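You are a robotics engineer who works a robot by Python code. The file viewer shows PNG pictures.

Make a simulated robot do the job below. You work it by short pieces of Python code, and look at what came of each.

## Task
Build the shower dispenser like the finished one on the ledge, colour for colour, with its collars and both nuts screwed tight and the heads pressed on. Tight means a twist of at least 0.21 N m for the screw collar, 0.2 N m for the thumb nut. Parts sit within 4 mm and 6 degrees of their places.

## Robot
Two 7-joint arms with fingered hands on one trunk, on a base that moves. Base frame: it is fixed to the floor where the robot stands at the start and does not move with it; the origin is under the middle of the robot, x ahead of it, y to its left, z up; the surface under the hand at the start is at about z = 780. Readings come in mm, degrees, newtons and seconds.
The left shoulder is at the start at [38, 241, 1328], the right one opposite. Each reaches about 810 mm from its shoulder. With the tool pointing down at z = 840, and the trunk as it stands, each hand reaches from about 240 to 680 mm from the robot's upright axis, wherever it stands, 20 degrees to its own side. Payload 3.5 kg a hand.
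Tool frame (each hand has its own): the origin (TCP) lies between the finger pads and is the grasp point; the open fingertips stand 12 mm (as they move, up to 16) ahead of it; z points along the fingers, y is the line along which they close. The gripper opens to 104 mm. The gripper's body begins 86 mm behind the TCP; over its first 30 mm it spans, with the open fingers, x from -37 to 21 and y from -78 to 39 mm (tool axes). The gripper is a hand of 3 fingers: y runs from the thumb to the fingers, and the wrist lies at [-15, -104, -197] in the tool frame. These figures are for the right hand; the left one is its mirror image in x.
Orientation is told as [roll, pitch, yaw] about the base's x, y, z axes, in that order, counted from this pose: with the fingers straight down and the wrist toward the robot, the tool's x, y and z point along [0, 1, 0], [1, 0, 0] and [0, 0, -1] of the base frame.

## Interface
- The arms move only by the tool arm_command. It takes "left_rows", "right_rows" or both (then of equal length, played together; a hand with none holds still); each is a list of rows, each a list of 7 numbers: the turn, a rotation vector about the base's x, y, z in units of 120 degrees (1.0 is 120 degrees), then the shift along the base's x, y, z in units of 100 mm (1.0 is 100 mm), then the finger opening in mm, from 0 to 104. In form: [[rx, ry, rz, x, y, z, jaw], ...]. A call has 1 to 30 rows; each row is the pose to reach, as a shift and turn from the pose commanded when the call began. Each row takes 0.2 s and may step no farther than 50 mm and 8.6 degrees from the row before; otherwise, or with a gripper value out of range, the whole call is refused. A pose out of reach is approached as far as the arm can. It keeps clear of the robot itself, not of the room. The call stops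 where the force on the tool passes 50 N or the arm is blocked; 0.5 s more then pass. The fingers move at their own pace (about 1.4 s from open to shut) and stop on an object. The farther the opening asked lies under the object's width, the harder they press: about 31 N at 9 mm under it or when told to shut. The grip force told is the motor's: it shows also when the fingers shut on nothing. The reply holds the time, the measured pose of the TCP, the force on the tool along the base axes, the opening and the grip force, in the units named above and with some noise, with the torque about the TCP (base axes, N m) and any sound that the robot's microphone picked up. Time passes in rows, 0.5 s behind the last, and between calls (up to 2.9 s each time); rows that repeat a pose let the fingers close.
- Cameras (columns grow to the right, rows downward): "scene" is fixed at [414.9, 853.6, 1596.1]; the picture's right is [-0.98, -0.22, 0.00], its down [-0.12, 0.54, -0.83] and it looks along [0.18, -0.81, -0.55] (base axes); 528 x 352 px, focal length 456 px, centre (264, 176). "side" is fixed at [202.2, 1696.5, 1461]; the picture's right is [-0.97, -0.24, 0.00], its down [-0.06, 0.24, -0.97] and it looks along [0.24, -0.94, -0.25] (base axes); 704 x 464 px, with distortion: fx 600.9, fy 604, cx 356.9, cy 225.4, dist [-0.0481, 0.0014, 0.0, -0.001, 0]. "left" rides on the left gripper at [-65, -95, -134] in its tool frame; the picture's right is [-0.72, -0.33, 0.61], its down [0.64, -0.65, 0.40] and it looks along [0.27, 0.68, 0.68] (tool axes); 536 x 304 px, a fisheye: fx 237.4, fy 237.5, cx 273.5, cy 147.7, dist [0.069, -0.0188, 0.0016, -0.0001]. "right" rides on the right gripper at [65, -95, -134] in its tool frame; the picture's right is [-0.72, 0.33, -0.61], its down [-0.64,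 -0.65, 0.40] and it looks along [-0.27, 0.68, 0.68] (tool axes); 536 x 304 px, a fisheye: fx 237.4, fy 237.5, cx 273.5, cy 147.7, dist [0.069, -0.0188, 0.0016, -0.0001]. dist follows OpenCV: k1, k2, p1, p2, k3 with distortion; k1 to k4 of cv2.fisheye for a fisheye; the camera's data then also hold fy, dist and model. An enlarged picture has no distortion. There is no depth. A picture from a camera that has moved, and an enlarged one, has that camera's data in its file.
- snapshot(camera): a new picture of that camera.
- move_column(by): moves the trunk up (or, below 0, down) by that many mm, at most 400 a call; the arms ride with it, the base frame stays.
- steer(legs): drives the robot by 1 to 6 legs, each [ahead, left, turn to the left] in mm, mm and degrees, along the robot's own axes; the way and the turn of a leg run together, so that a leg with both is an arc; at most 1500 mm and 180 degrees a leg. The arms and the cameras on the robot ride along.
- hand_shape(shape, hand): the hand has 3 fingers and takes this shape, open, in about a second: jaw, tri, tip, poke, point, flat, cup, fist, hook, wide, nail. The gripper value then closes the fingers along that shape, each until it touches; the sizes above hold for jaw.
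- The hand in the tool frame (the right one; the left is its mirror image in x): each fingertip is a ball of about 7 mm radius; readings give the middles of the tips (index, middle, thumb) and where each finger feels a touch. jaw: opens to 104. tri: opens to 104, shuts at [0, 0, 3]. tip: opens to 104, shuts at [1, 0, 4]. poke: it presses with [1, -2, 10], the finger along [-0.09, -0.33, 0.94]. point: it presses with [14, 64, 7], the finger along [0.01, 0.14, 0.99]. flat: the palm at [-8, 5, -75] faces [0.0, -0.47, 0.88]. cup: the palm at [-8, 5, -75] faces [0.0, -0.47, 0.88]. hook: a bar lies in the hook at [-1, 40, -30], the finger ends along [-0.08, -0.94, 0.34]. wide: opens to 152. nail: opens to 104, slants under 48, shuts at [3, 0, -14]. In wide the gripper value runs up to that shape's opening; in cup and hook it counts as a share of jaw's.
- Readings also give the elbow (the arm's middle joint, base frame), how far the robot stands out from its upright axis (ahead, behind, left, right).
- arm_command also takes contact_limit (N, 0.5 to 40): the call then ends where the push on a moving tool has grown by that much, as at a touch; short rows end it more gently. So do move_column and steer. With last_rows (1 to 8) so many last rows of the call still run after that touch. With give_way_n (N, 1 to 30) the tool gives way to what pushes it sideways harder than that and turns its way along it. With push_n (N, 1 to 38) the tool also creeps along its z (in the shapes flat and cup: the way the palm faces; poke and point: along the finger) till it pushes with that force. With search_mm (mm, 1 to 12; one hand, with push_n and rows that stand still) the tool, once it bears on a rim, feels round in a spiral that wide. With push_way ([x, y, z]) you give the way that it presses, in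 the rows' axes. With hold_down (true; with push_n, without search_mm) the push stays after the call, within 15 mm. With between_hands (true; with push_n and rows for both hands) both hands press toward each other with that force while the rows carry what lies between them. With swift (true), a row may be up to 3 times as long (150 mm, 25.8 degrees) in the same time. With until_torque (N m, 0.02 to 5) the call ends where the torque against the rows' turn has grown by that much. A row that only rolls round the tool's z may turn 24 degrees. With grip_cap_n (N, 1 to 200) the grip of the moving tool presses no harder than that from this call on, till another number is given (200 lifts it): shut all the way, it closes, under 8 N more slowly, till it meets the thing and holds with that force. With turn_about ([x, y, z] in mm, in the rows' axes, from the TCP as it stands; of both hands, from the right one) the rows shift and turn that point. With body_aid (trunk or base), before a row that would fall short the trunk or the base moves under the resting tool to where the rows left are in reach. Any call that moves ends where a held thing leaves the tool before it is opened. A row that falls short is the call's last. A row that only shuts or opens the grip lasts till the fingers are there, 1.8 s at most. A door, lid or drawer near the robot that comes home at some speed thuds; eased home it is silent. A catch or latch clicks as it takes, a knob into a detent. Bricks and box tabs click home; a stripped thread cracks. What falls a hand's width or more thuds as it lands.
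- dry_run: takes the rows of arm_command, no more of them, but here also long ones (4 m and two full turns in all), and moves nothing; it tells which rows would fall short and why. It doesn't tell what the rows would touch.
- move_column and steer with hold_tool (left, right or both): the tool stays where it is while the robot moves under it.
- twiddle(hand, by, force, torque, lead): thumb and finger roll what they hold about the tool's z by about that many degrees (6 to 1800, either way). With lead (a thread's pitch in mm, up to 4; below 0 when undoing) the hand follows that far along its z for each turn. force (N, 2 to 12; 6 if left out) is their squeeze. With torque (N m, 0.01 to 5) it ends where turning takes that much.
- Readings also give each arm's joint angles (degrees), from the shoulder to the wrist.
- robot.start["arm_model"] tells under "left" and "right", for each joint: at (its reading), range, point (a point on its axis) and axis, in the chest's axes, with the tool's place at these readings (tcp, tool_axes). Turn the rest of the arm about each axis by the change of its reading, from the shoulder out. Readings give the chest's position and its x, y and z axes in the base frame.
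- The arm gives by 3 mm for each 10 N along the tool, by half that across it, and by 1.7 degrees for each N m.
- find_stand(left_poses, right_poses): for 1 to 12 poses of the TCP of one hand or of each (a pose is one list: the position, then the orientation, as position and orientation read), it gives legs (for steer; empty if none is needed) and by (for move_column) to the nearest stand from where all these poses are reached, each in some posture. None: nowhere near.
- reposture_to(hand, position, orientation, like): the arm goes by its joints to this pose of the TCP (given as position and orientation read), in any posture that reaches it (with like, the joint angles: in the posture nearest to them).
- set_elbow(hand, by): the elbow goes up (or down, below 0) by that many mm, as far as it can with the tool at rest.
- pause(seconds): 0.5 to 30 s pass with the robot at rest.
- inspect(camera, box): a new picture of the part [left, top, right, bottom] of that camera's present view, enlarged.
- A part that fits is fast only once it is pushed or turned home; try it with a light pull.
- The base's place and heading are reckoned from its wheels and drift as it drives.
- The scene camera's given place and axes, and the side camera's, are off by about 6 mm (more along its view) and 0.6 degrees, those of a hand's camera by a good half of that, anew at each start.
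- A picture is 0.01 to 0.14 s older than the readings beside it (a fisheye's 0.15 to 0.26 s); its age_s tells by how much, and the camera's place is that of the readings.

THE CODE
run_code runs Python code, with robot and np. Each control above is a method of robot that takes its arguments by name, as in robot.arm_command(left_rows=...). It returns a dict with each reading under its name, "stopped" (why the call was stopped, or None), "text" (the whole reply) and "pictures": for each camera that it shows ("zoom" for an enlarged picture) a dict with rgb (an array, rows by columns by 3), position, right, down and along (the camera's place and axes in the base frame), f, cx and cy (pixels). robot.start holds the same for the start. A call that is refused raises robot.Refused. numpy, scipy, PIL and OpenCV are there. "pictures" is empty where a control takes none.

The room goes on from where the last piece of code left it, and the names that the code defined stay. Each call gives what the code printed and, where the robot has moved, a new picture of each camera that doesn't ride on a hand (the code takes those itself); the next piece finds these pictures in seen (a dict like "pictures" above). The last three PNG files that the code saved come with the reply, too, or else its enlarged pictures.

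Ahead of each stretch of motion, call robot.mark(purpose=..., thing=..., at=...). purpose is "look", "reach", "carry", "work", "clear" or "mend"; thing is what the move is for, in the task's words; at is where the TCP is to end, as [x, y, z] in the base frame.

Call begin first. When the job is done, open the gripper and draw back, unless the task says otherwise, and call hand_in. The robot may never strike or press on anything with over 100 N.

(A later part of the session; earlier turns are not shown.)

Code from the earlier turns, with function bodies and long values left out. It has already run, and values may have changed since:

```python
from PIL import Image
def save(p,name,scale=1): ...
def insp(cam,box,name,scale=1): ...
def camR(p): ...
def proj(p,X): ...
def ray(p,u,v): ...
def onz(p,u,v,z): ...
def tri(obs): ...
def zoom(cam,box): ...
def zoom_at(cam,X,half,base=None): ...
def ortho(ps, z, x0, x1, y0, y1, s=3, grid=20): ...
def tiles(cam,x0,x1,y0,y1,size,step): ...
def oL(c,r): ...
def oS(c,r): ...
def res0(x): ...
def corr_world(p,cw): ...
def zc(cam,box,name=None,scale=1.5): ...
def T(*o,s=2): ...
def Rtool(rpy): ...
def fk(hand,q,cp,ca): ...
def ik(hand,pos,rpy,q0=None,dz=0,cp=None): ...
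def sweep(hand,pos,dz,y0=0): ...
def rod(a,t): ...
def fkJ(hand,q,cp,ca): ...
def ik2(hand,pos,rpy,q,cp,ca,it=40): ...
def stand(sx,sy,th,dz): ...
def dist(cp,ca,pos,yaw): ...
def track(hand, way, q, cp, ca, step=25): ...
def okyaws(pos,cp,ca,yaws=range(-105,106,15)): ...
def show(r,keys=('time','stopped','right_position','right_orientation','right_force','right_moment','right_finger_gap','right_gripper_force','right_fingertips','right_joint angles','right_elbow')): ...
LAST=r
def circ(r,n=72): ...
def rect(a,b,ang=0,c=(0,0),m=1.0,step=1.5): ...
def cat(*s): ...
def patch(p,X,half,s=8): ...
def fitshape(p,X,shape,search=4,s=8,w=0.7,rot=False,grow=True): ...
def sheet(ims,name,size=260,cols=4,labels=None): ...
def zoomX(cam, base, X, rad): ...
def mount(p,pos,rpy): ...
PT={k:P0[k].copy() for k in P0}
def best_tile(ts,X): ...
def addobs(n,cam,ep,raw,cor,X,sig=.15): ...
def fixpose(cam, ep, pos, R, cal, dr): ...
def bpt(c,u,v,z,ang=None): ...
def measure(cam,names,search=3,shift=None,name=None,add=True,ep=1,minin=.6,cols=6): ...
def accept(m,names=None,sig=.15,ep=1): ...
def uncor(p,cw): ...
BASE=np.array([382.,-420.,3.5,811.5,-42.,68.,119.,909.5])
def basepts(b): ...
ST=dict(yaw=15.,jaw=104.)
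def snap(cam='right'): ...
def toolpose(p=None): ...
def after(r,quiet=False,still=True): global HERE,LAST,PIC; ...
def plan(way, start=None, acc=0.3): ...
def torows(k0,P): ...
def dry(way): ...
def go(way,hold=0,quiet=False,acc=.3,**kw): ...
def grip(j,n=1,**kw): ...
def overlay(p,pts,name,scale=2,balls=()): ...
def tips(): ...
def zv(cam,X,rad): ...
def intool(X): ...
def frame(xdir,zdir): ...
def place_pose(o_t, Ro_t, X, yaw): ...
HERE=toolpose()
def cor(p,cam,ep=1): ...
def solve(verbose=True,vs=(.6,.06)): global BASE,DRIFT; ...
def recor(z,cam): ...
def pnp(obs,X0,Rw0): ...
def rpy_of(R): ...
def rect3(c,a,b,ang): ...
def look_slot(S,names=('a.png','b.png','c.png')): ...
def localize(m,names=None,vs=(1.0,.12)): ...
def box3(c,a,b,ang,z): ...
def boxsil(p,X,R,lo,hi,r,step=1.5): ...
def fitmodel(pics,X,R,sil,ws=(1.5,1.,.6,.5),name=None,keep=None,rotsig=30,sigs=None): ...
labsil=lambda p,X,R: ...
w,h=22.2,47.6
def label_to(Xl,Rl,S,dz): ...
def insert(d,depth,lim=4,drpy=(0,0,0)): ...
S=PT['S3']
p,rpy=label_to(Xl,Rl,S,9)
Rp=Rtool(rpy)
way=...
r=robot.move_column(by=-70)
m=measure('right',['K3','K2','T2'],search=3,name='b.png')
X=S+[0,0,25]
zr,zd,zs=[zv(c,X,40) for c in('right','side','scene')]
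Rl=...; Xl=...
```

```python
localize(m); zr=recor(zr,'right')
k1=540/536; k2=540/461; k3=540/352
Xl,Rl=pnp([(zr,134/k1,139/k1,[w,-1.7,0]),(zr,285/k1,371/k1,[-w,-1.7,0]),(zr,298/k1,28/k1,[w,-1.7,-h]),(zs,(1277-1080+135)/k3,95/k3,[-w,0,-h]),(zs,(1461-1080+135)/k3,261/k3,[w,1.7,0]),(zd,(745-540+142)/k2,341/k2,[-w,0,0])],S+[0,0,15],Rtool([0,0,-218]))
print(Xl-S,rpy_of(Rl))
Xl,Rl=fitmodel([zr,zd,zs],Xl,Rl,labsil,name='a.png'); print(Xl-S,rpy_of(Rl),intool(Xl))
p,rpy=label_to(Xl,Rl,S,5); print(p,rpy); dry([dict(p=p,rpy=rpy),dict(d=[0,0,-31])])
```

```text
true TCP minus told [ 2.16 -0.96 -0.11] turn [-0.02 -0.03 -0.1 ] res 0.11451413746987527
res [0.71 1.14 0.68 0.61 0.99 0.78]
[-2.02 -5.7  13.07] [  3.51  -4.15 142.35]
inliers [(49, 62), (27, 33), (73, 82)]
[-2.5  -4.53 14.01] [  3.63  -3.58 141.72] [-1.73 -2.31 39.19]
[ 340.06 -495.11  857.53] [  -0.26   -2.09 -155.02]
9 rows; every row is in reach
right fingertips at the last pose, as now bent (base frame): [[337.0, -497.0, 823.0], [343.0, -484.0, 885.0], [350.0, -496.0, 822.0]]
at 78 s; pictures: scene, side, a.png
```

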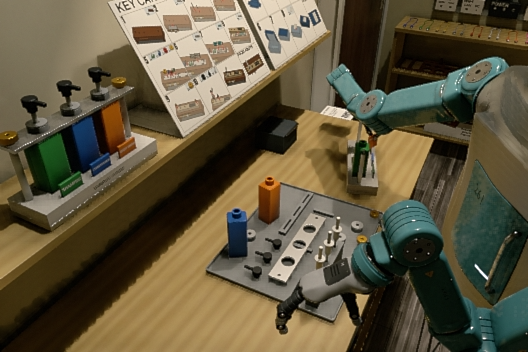

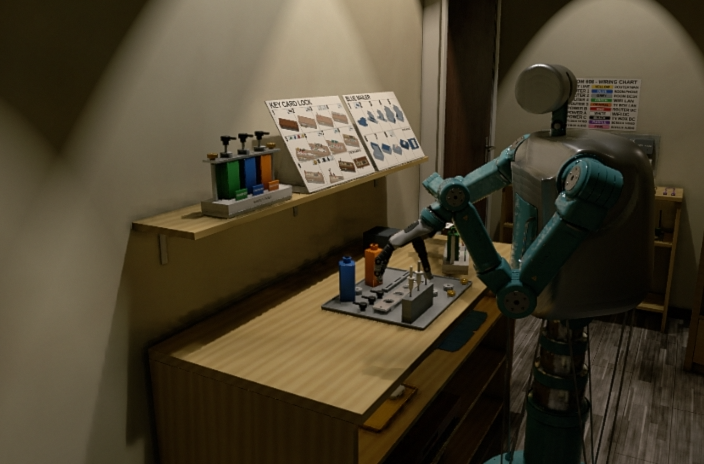

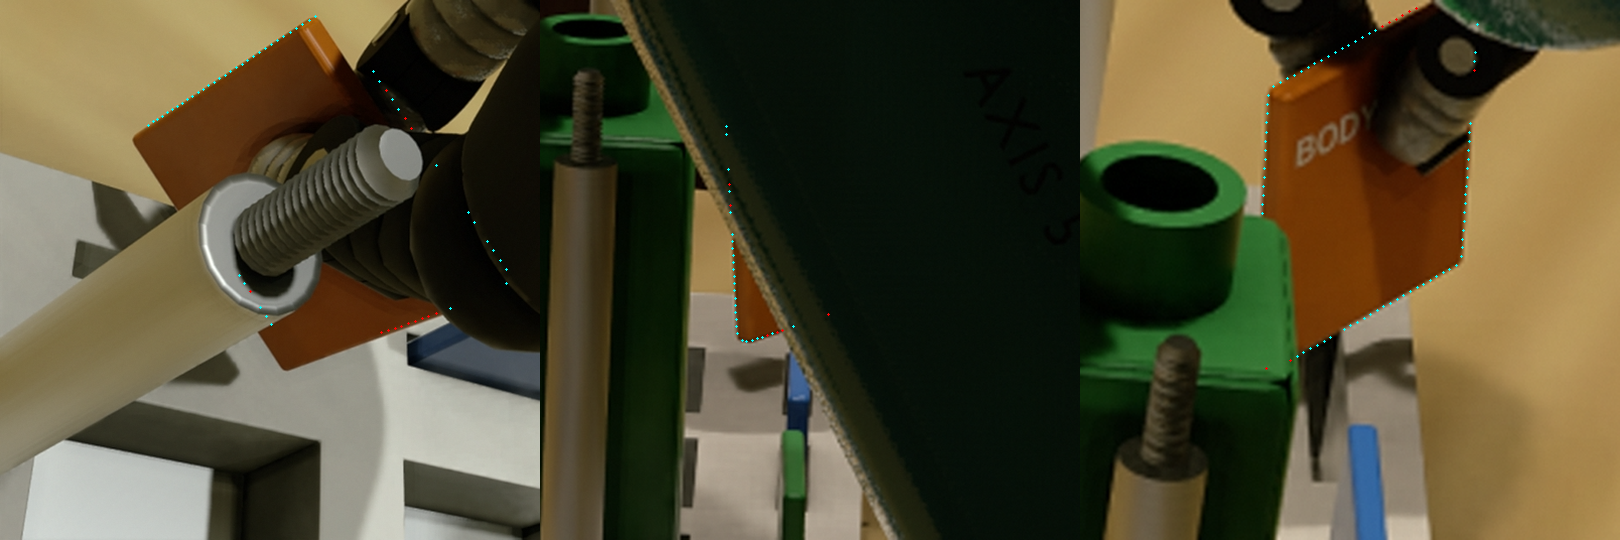

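```python
robot.mark(purpose='mend',thing='orange label',at=[340,-495,858])
p,rpy=label_to(Xl,Rl,S,6)
go([dict(p=p,rpy=rpy,v=.6)],hold=2,acc=.15); print(LAST['chest position'])
m=measure('right',['K3','K2','T2'],search=3); localize(m)
X=S+[0,0,25]; zr,zd,zs=[zv(c,X,40) for c in('right','side','scene')]
Xl,Rl=fitmodel([zr,zd,zs],S+[0,0,6],Rtool([0,0,BASE[2]-180]),labsil,ws=(3,2,1.5,1.2,.8,.6),name='a.png'); print(Xl-S,rpy_of(Rl),BASE[2]-180)
```

```text
t 80.9 stopped: None | pos [ 342.21 -496.1   857.97] rpy [  -0.11   -2.2  -155.19] read [341.2, -493.6, 857.1] F [0.0, 0.2, 0.4] M [0.0, -0.03, 0.02] gap 1.5 grip 14.7
    right_mean force: [0.35, 0.09, 0.06] | right_fingertips: [[0.8, 5.9, 3.1], [-8.8, -2.8, -59.1], [-1.0, -7.6, 3.3]] | right_touch: [[-0.4, 2.5, 3.0], -, [-0.1, -2.1, 3.4]] | right_joint angles: [49.8, 17.5, 85.4, 82.8, -80.6, -89.9, 72.7] | right joints allow a turn about the tool's z of: [100.0, -290.0]
[65.4, 127.1, 1223.7]
right K3 0.89 g0.06 a0.2 [ 0.41 -0.79  0.  ]
right K2 0.62 g0.08 a0.1 [ 0.2  -0.91  0.  ]
right T2 0.93 g-0.21 a0.0 [ 0.33 -1.3   0.  ]
true TCP minus told [-0.73  1.02 -0.57] turn [-0.06 -0.02 -0.04] res 0.06466742416260374
inliers [(27, 36), (13, 16), (25, 40)]
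[-0.13 -1.44  8.13] [   1.61   -0.69 -179.66] -176.66512549339885
at 81 s; pictures: scene, side, a.png
```

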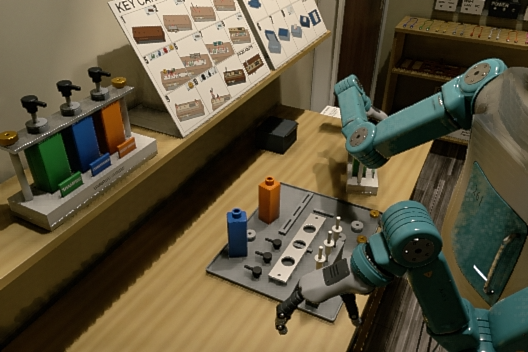

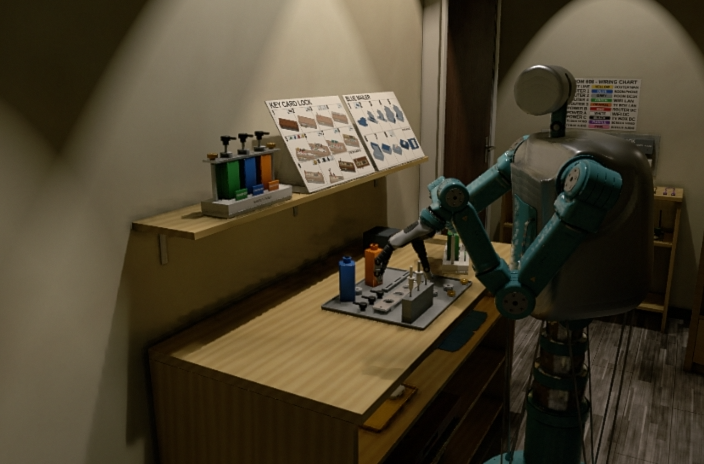

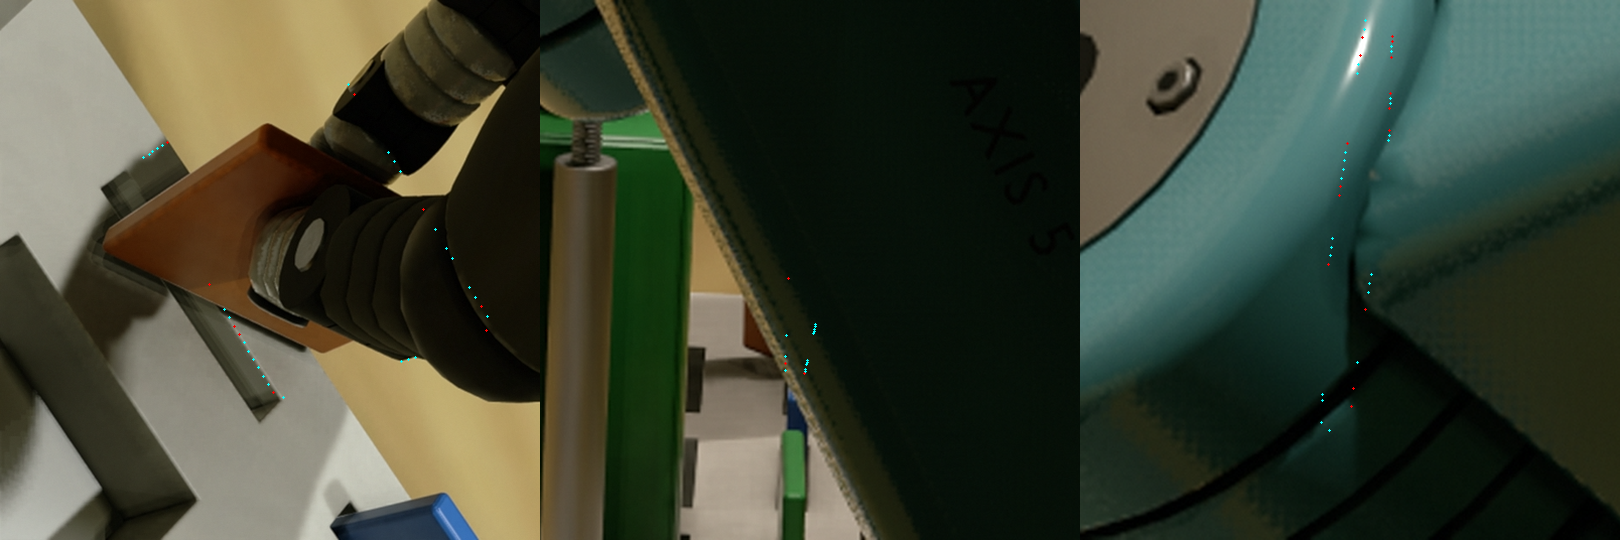

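```python
def lab_hand(X0=None,R0_=None,name='a.png',scan=range(-30,31,6)):
    # label pose from the hand camera, by colour mask overlap and then edges; the pinch point anchors the depth
    z=zv('right',HERE[0]-[0,0,18],42); return z
ims=[]
z=lab_hand(); ims.append(z['rgb'])
grip(0,3,grip_cap_n=6); z=lab_hand(); ims.append(z['rgb'])
after(robot.pause(seconds=1.0)); z=lab_hand(); ims.append(z['rgb'])
Image.fromarray(np.hstack(ims).astype(np.uint8)).save('a.png')
```

```text
t 82.0 stopped: None | pos [ 342.11 -496.03  858.13] rpy [  -0.1    -2.19 -155.25] read [341.2, -493.7, 857.3] F [-0.9, 0.3, -0.2] M [0.0, -0.03, 0.02] gap 3.2 grip 6.5
    right_mean force: [-0.16, -0.3, -0.31] | right_fingertips: [[1.5, 6.5, 2.6], [-8.8, -2.8, -59.1], [-1.6, -8.2, 3.3]] | right_touch: [[0.3, 2.3, 3.2], -, [0.4, -3.4, 2.6]] | right_joint angles: [49.9, 17.6, 85.4, 82.8, -80.6, -89.9, 72.8] | right joints allow a turn about the tool's z of: [100.0, -290.0]
t 83.0 stopped: None | pos [ 342.17 -495.96  858.12] rpy [  -0.1    -2.2  -155.25] read [341.2, -493.6, 857.3] F [-0.8, -0.6, 0.2] M [-0.01, 0.02, 0.0] gap 0.0 grip 6.0
    right_mean force: [-0.28, 0.04, -0.13] | right_fingertips: [[2.8, 7.3, 4.1], [-8.8, -2.8, -59.1], [-1.2, -7.9, 2.9]] | right_touch: [[0.3, 2.6, 4.1], -, [1.3, -2.7, 3.0]] | right_joint angles: [49.8, 17.6, 85.4, 82.8, -80.6, -89.9, 72.8]
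at 83 s; pictures: scene, side, a.png
```

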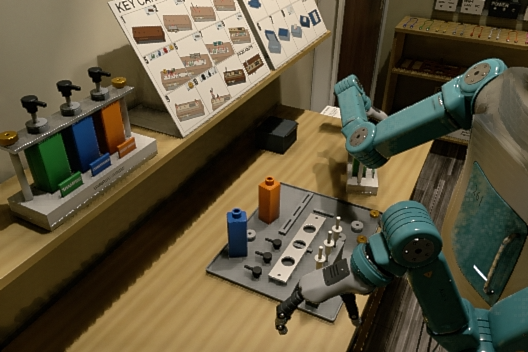

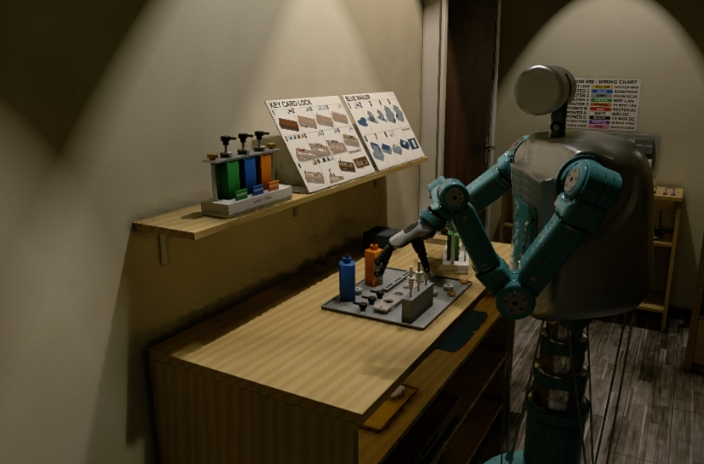

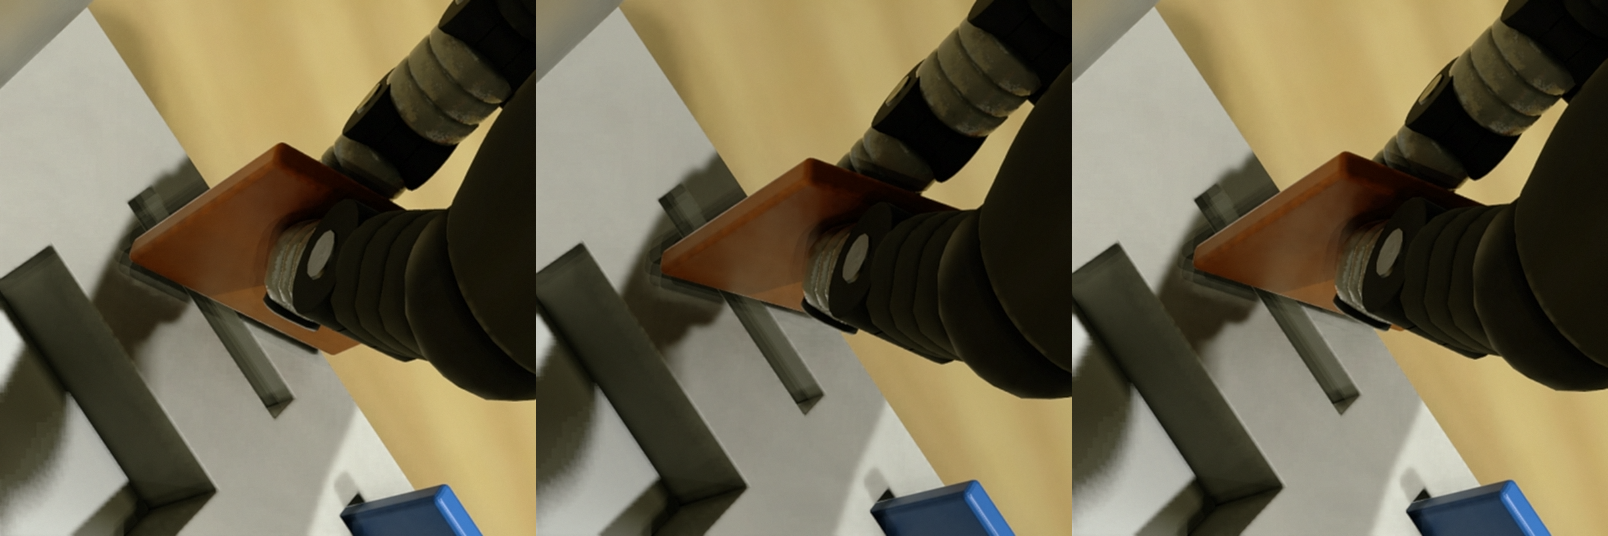

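```python
ims=[]
for i in range(3):
    r=robot.pause(seconds=0.7); after(r,quiet=True); print(r['right_fingertips'],r['right_gripper_force']); z=lab_hand(); ims.append(z['rgb'])
Image.fromarray(np.hstack(ims).astype(np.uint8)).save('a.png'); save(z,'b.png',2); zr=z
```

```text
[[2.8, 7.3, 4.1], [-8.8, -2.8, -59.1], [-1.2, -7.9, 2.9]] 6.3
[[1.4, 7.3, 4.0], [-8.8, -2.8, -59.1], [0.8, -7.7, 2.1]] 5.7
[[1.4, 7.3, 4.0], [-8.8, -2.8, -59.1], [-0.1, -8.0, 2.3]] 6.3
at 85 s; pictures: scene, side, a.png, b.png
```

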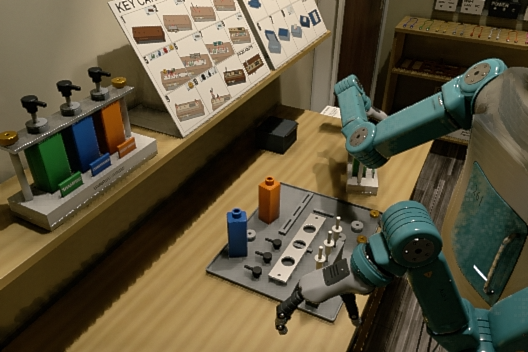

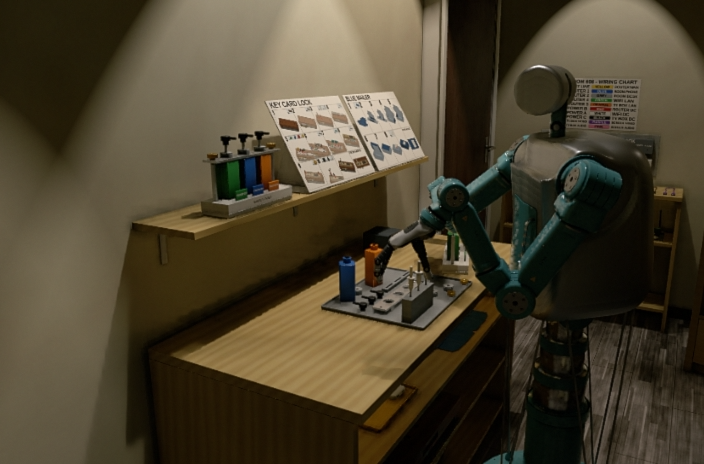

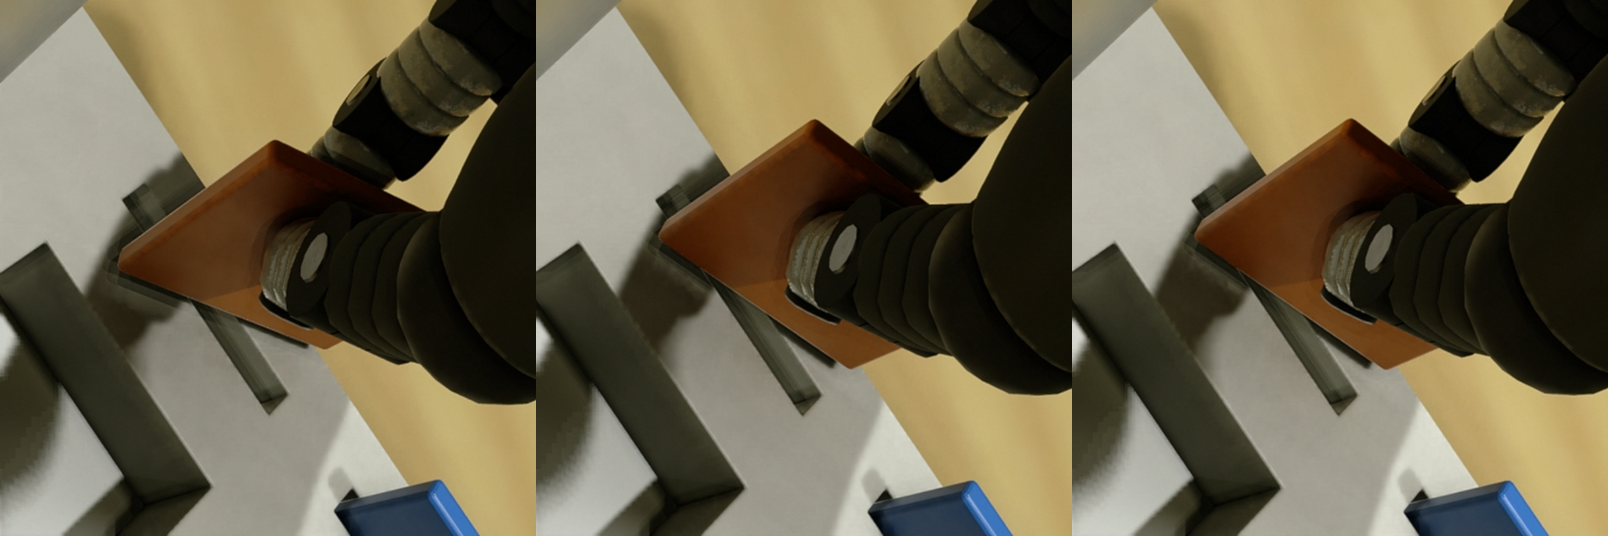

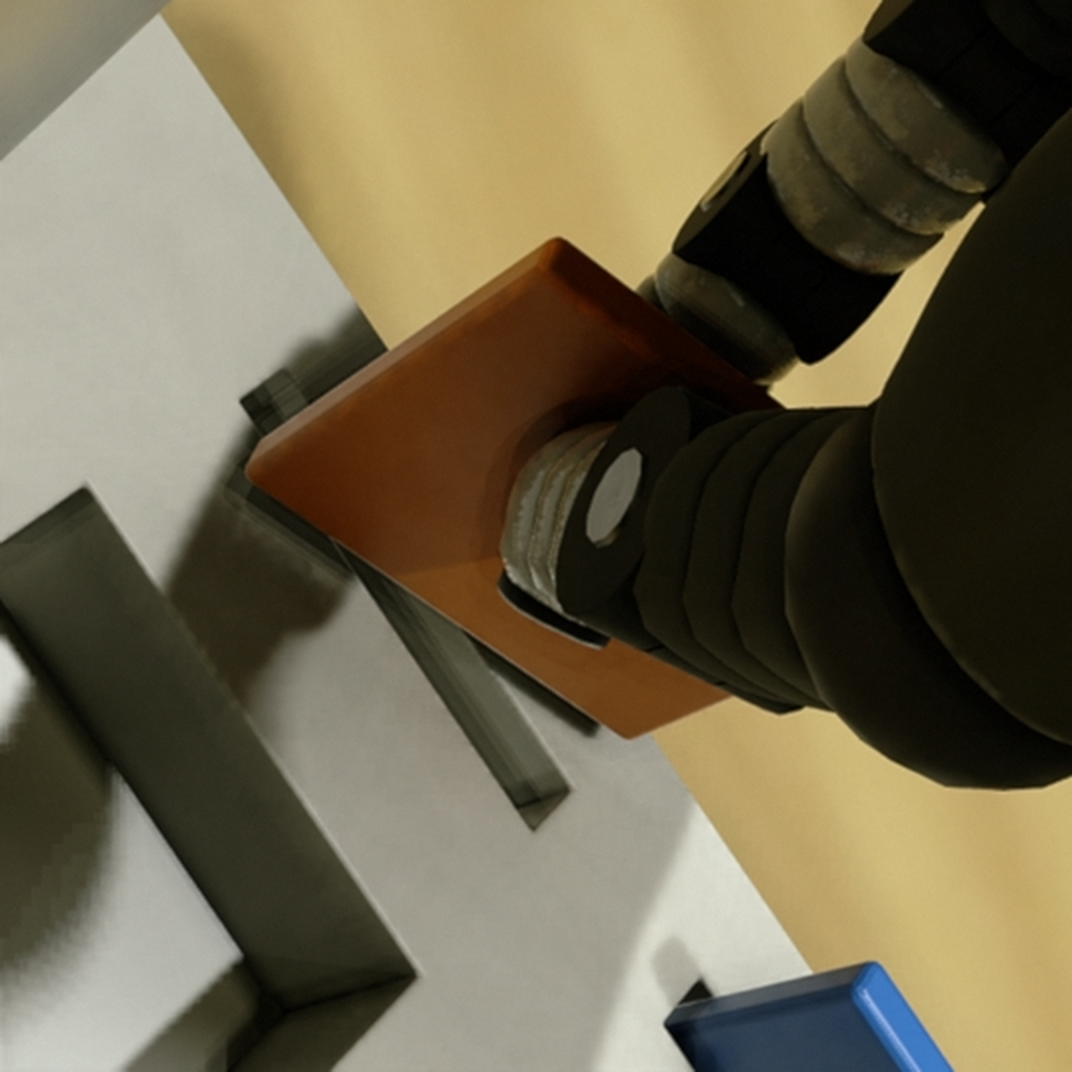

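```python
m=measure('right',['K3','K2','T2'],search=3); localize(m); zr=recor(zr,'right')
def lab1(z,Xl,Rl,name=None):
    # one camera only: hold the label's depth by its known height in the hand
    return fitmodel([z],Xl,Rl,labsil,ws=(2,1.2,.8,.5),name=name,rotsig=8,keep=lambda i,m,P:(m[:,0]>8)|(m[:,2]>-8))
Xl,Rl=pnp([(zr,247/2,476/2,[w,-1.7,0]),(zr,627/2,740/2,[-w,-1.7,0]),(zr,541/2,268/2,[w,-1.7,-h]),(zr,557/2,237/2,[w,1.7,-h]),(zr,262/2,440/2,[w,1.7,0])],S+[0,0,6],HERE[2])
Xl,Rl=lab1(zr,Xl,Rl,'b.png'); print(Xl-S,rpy_of(Rl),intool(Xl))
ims=[]
for i in range(3):
    r=robot.pause(seconds=0.8); after(r,quiet=True); print(r['right_fingertips'],r['right_gripper_force']); z=lab_hand(); ims.append(z['rgb'])
Image.fromarray(np.hstack(ims).astype(np.uint8)).save('a.png')
```

```text
right K3 0.93 g0.01 a0.3 [ 0.46 -0.51  0.  ]
right K2 0.61 g0.05 a0.2 [ 0.22 -0.76  0.  ]
right T2 0.93 g-0.23 a-0.0 [ 0.61 -0.84  0.  ]
true TCP minus told [-0.64  0.69 -0.23] turn [-0.07 -0.03 -0.04] res 0.06335656390729127
res [0.27 0.02 0.07 0.06 0.27]
inliers [(73, 74)]
[-1.36  1.4   3.12] [  -1.06    0.85 -153.92] [-5.14 -0.24 41.67]
[[1.4, 7.3, 4.0], [-8.8, -2.8, -59.1], [-0.1, -8.0, 2.3]] 6.2
[[1.4, 7.3, 4.0], [-8.8, -2.8, -59.1], [-0.1, -8.0, 2.3]] 5.9
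[[1.4, 7.3, 4.0], [-8.8, -2.8, -59.1], [-0.1, -8.0, 2.3]] 6.1
at 87 s; pictures: scene, side, b.png, a.png
```

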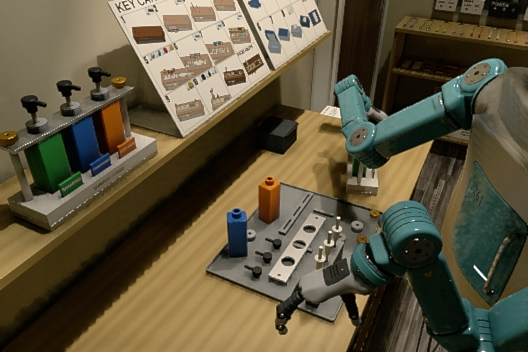

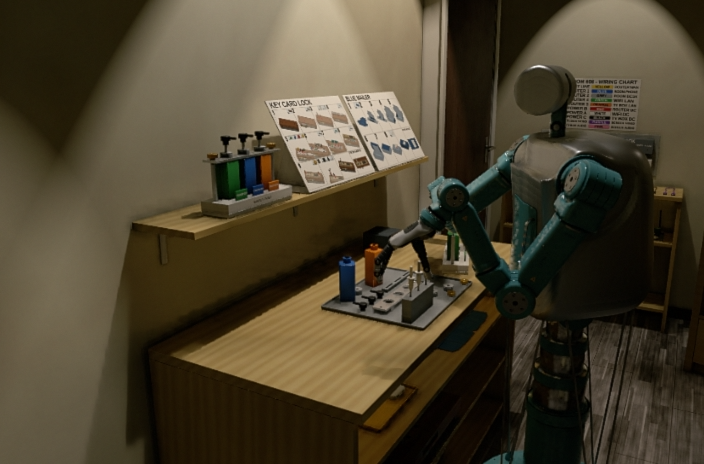

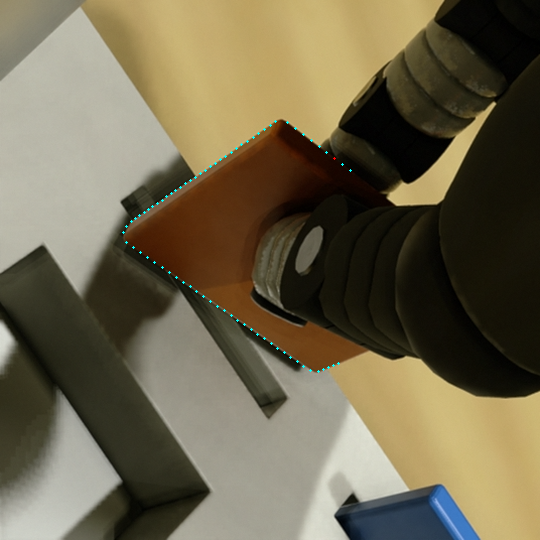

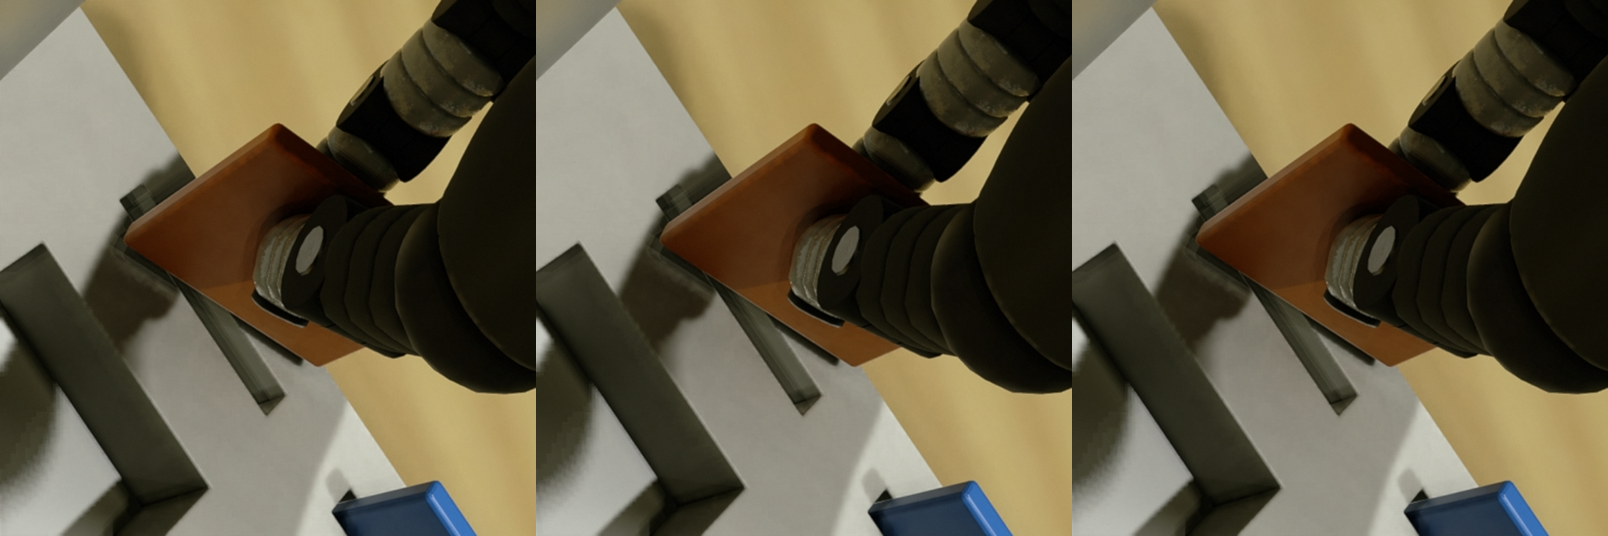

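```python
m=measure('right',['K3','K2','T2'],search=3); localize(m); zr=lab_hand()
Xl,Rl=lab1(zr,Xl,Rl); print(Xl-S,rpy_of(Rl),intool(Xl))
p,rpy=label_to(Xl,Rl,S,3.5); print(p,rpy)
robot.mark(purpose='carry',thing='orange label',at=[S[0],S[1],831])
go([dict(p=p,rpy=rpy,v=.5)],hold=2,acc=.15)
m=measure('right',['K3','K2','T2'],search=3); localize(m)
X=S+[0,0,25]; zr,zd,zs=[zv(c,X,40) for c in('right','side','scene')]
Xl,Rl=lab1(zr,S+[0,0,3.5],Rtool([0,0,BASE[2]-180]),'a.png'); print(Xl-S,rpy_of(Rl),BASE[2]-180)
overlay(zs,[rect3(S,6,47,BASE[2])],'b.png'); overlay(zr,[rect3(S,6,47,BASE[2])],'c.png')
```

```text
right K3 0.93 g0.01 a0.3 [ 0.53 -0.53  0.  ]
right K2 0.61 g0.03 a0.2 [ 0.29 -0.81  0.  ]
right T2 0.93 g-0.25 a0.0 [ 0.67 -0.83  0.  ]
true TCP minus told [-0.67  0.69 -0.19] turn [-0.06 -0.03 -0.04] res 0.06049742362537813
inliers [(73, 73)]
[-1.75  1.71  3.06] [  -1.31    0.62 -151.98] [-5.42  0.01 41.58]
[ 342.05 -497.53  858.43] [   1.24   -2.74 -180.03]
t 89.7 stopped: None | pos [ 341.49 -496.67  857.88] rpy [   1.11   -2.82 -179.94] read [341.7, -495.6, 858.8] F [0.4, 0.7, -0.2] M [-0.01, 0.02, 0.03] gap 1.3 grip 6.0
    right_mean force: [-0.31, 0.39, 0.57] | right_fingertips: [[1.4, 7.3, 4.0], [-8.8, -2.8, -59.1], [-0.1, -8.0, 2.3]] | right_touch: [[1.1, 3.6, 3.4], -, [0.8, -1.7, 3.0]] | right_joint angles: [53.9, 27.2, 88.0, 66.9, -86.1, -100.7, 98.1] | right joints allow a turn about the tool's z of: [70.0, -320.0]
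right K3 0.99 g0.00 a0.1 [0.13 0.24 0.  ]
right K2 0.75 g-0.02 a0.2 [-0.   -0.03  0.  ]
right T2 0.78 g-0.25 a0.0 [0.25 0.5  0.  ]
true TCP minus told [ 0.14 -0.48  0.56] turn [ 0.05  0.01 -0.04] res 0.06063911056063631
inliers [(70, 72)]
[-0.78  0.11  3.25] [  -0.66   -0.23 -176.64] -176.66512549339885
at 90 s; pictures: scene, side, a.png, b.png, c.png
```

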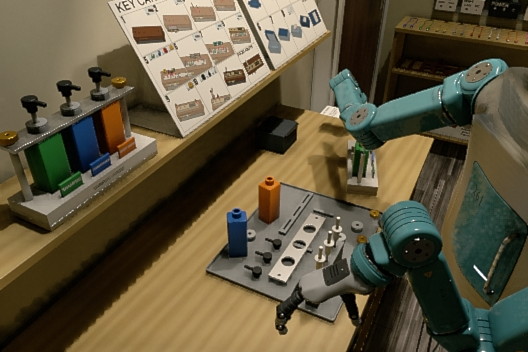

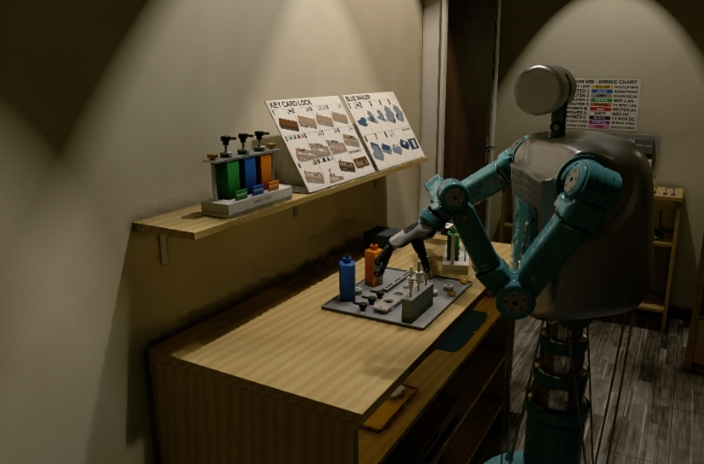

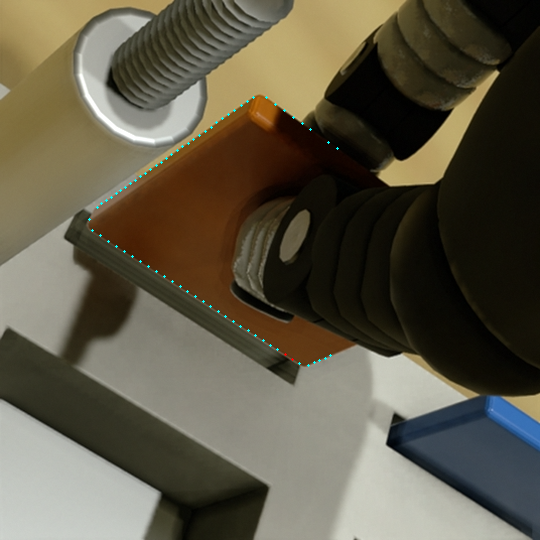

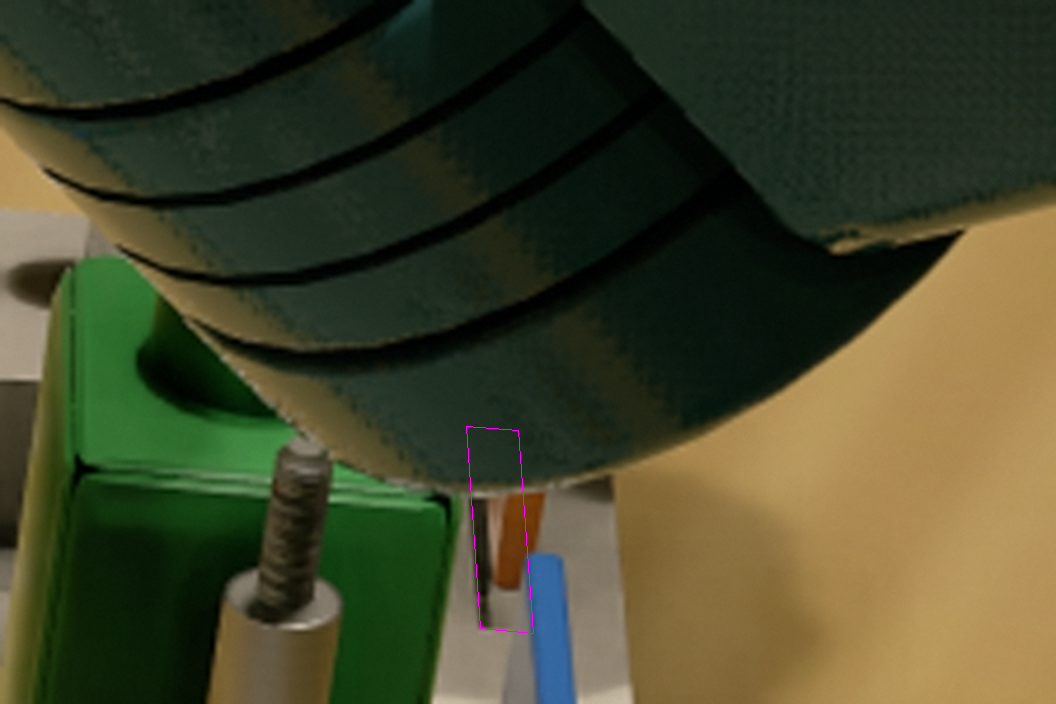

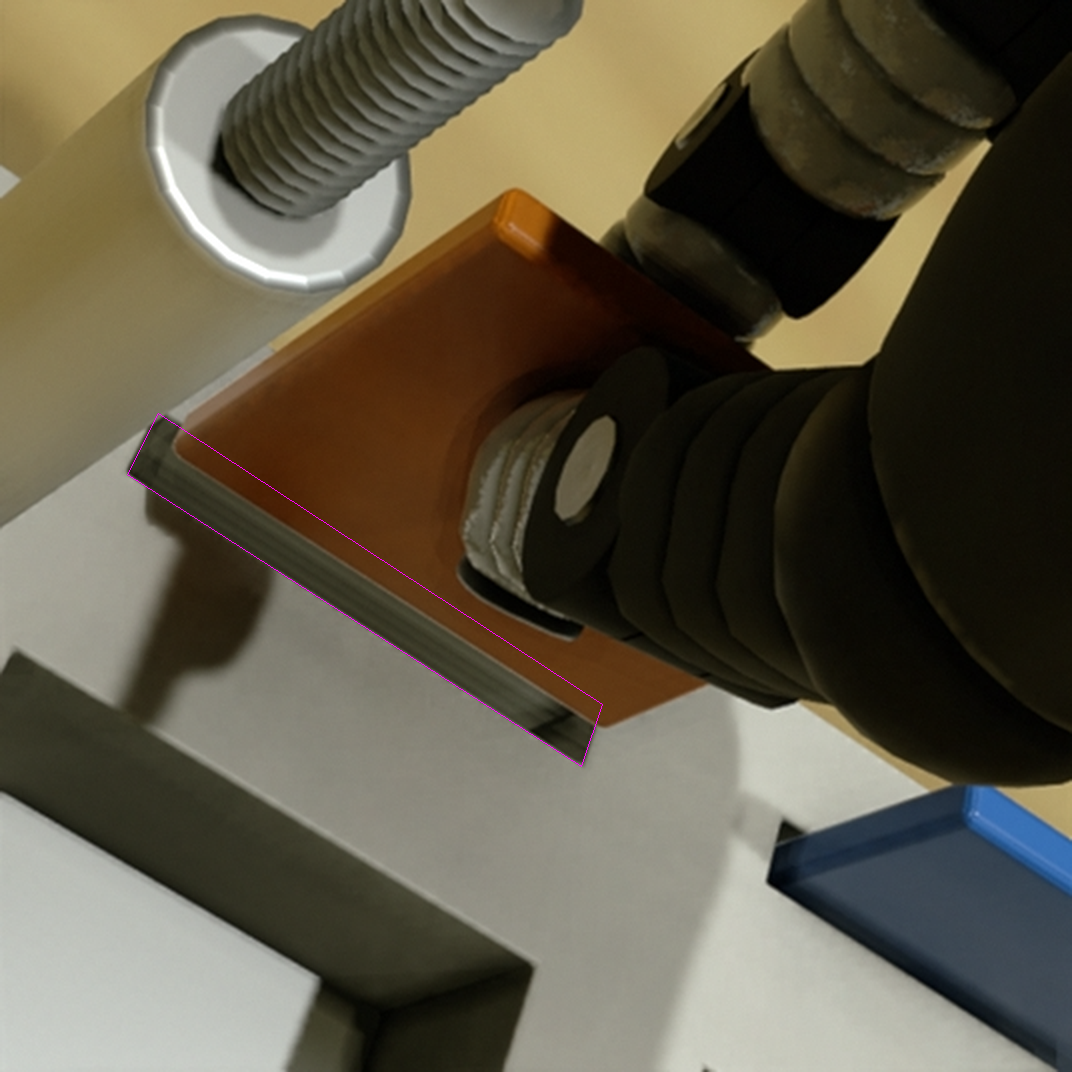

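```python
zb=HERE[0][2]; insert([.15,.45],30,lim=3); print('went down',zb-HERE[0][2])
save(zv('right',S+[0,0,15],40),'a.png',1.5)
```

```text
t 92.1 stopped: stopped in row 8 (right hand): the force on the tool changed by as much as was asked; the commanded pose now lies on the row's line, as far along as the tool got | pos [ 341.88 -497.83  830.64] rpy [   1.15   -2.77 -179.84] read [341.5, -496.7, 830.4] F [0.2, 0.0, 0.0] M [-0.01, 0.02, -0.01] gap 1.2 grip 5.7
    right_fingertips: [[1.4, 7.3, 4.0], [-8.8, -2.8, -59.1], [0.5, -7.6, 3.2]] | right_touch: [[0.7, 2.8, 3.0], -, [-1.1, -2.2, 3.1]] | right_joint angles: [51.8, 27.6, 90.1, 62.1, -84.2, -98.4, 102.4] | right joints allow a turn about the tool's z of: [60.0, -300.0] | stopped in row 8 (right hand): the force on the tool changed by as much as was asked; the commanded pose now lies on the row's line, as far along as the tool got
went down 27.236824017423146
at 92 s; pictures: scene, side, a.png
```

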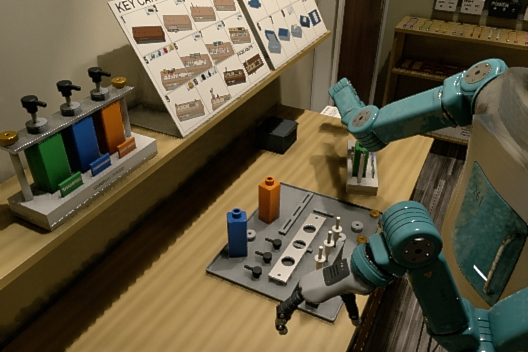

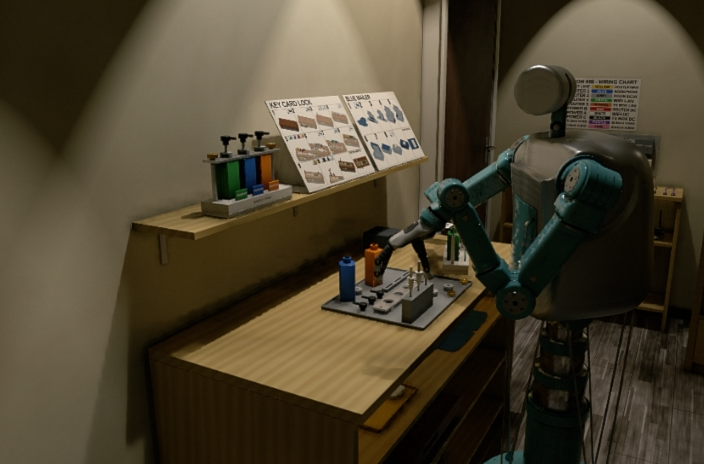

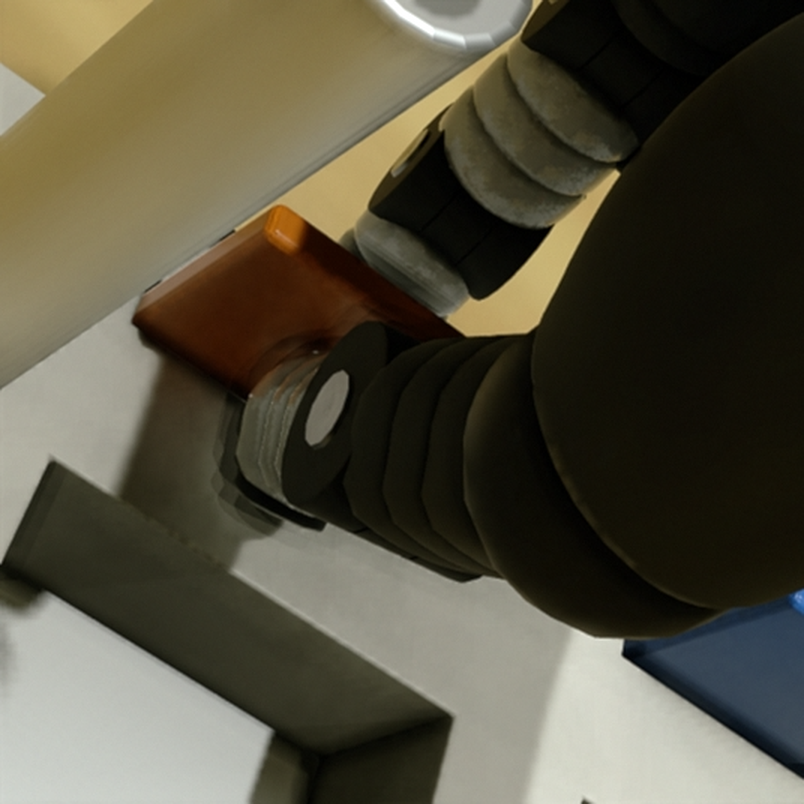

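```python
robot.mark(purpose='clear',thing='orange label',at=[HERE[0][0],HERE[0][1],945])
grip(18,1,grip_cap_n=200)
O=PT['oN']; x,y=HERE[0][:2]
robot.mark(purpose='reach',thing='orange bottle',at=[O[0],O[1],882])
way=[dict(p=[x+1,y,860],v=.5,r=8),dict(p=[x+3,y+2,950],yaw=-168,r=20),dict(p=[410,-470,978],yaw=-125,r=30),dict(p=[520,-310,985],yaw=-70,jaw=60,r=50),dict(p=[O[0],O[1],955],yaw=-28.3,jaw=100)]
k0,P=plan(way); t_=robot.dry_run(right_rows=torows(k0,P)[:30])['text']; print(len(P),t_)
if 'every row' in t_:
    go(way,quiet=True); after(robot.hand_shape(shape='jaw',hand='right')); ST['jaw']=104.
    m=measure('right',['PR','H3','H2','H1','oN','cA','bN'],search=3); tp,_=localize(m,['PR','H3','H2','H1','cA']); print(tp)
    zr=zv('right',O-[0,0,15],45); ortho([zr],O[2]-15.5,O[0]-40,O[0]+40,O[1]-40,O[1]+40,10,10).save('a.png')
    save(zv('scene',PT['K2']+[-15,0,40],90),'b.png',2)
```

```text
t 93.8 stopped: None | pos [ 341.97 -497.82  830.17] rpy [   1.11   -2.76 -179.84] read [341.6, -496.7, 829.9] F [0.4, -0.9, -0.2] M [0.01, -0.02, 0.04] gap 17.3 grip 0.0
    right_mean force: [-0.12, 0.18, 0.32] | right_fingertips: [[-0.4, 15.5, 4.9], [-8.0, -3.8, -48.4], [0.2, -16.8, 3.3]] | right_joint angles: [51.7, 27.6, 90.1, 62.0, -84.2, -98.4, 102.4] | right joints allow a turn about the tool's z of: [60.0, -300.0]
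23 every row is in reach
right fingertips at the last pose, as now bent (base frame): [[620.0, -117.0, 951.0], [599.0, -115.0, 1004.0], [591.0, -101.0, 952.0]]
t 99.8 stopped: None | pos [ 604.88 -110.85  952.83] rpy [ -0.3    0.04 -28.57] read [606.3, -108.7, 954.6] F [0.5, 0.5, 0.3] M [0.0, -0.01, -0.01] gap 99.8 grip 0.1
    right_fingertips: [[5.8, 59.5, 2.5], [-11.0, 53.0, 5.4], [-0.2, -59.3, 1.6]] | right_joint angles: [32.5, -0.4, 12.8, 113.0, -24.6, -103.4, 17.0]
right H1 0.99 g-0.01 a0.0 [-1.51 -1.45  0.  ]
right oN 0.82 g-0.20 a0.0 [-0.82 -1.27  0.  ]
right cA 0.81 g-0.25 a0.0 [-1.67 -1.09  0.  ]
right bN 0.82 g-0.20 a0.0 [-1.83 -1.19  0.  ]
Traceback (most recent call last):
  File "code59", line 10, in <module>
    m=measure('right',['PR','H3','H2','H1','oN','cA','bN'],search=3); tp,_=localize(m,['PR','H3','H2','H1','cA']); print(tp)
                                                                           ~~~~~~~~^^^^^^^^^^^^^^^^^^^^^^^^^^^^^^
  File "code33", line 3, in localize
    names=names or [n for n in m if m[n]['inl']>.7]; raw=m[names[0]]['raw']; pos=np.array(raw['position'],float); Rr=camR(raw)
                                                         ~^^^^^^^^^^
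KeyError: 'PR'
at 100 s; pictures: scene, side, 575_zoom.png, 576_zoom.png, 577_zoom.png
```

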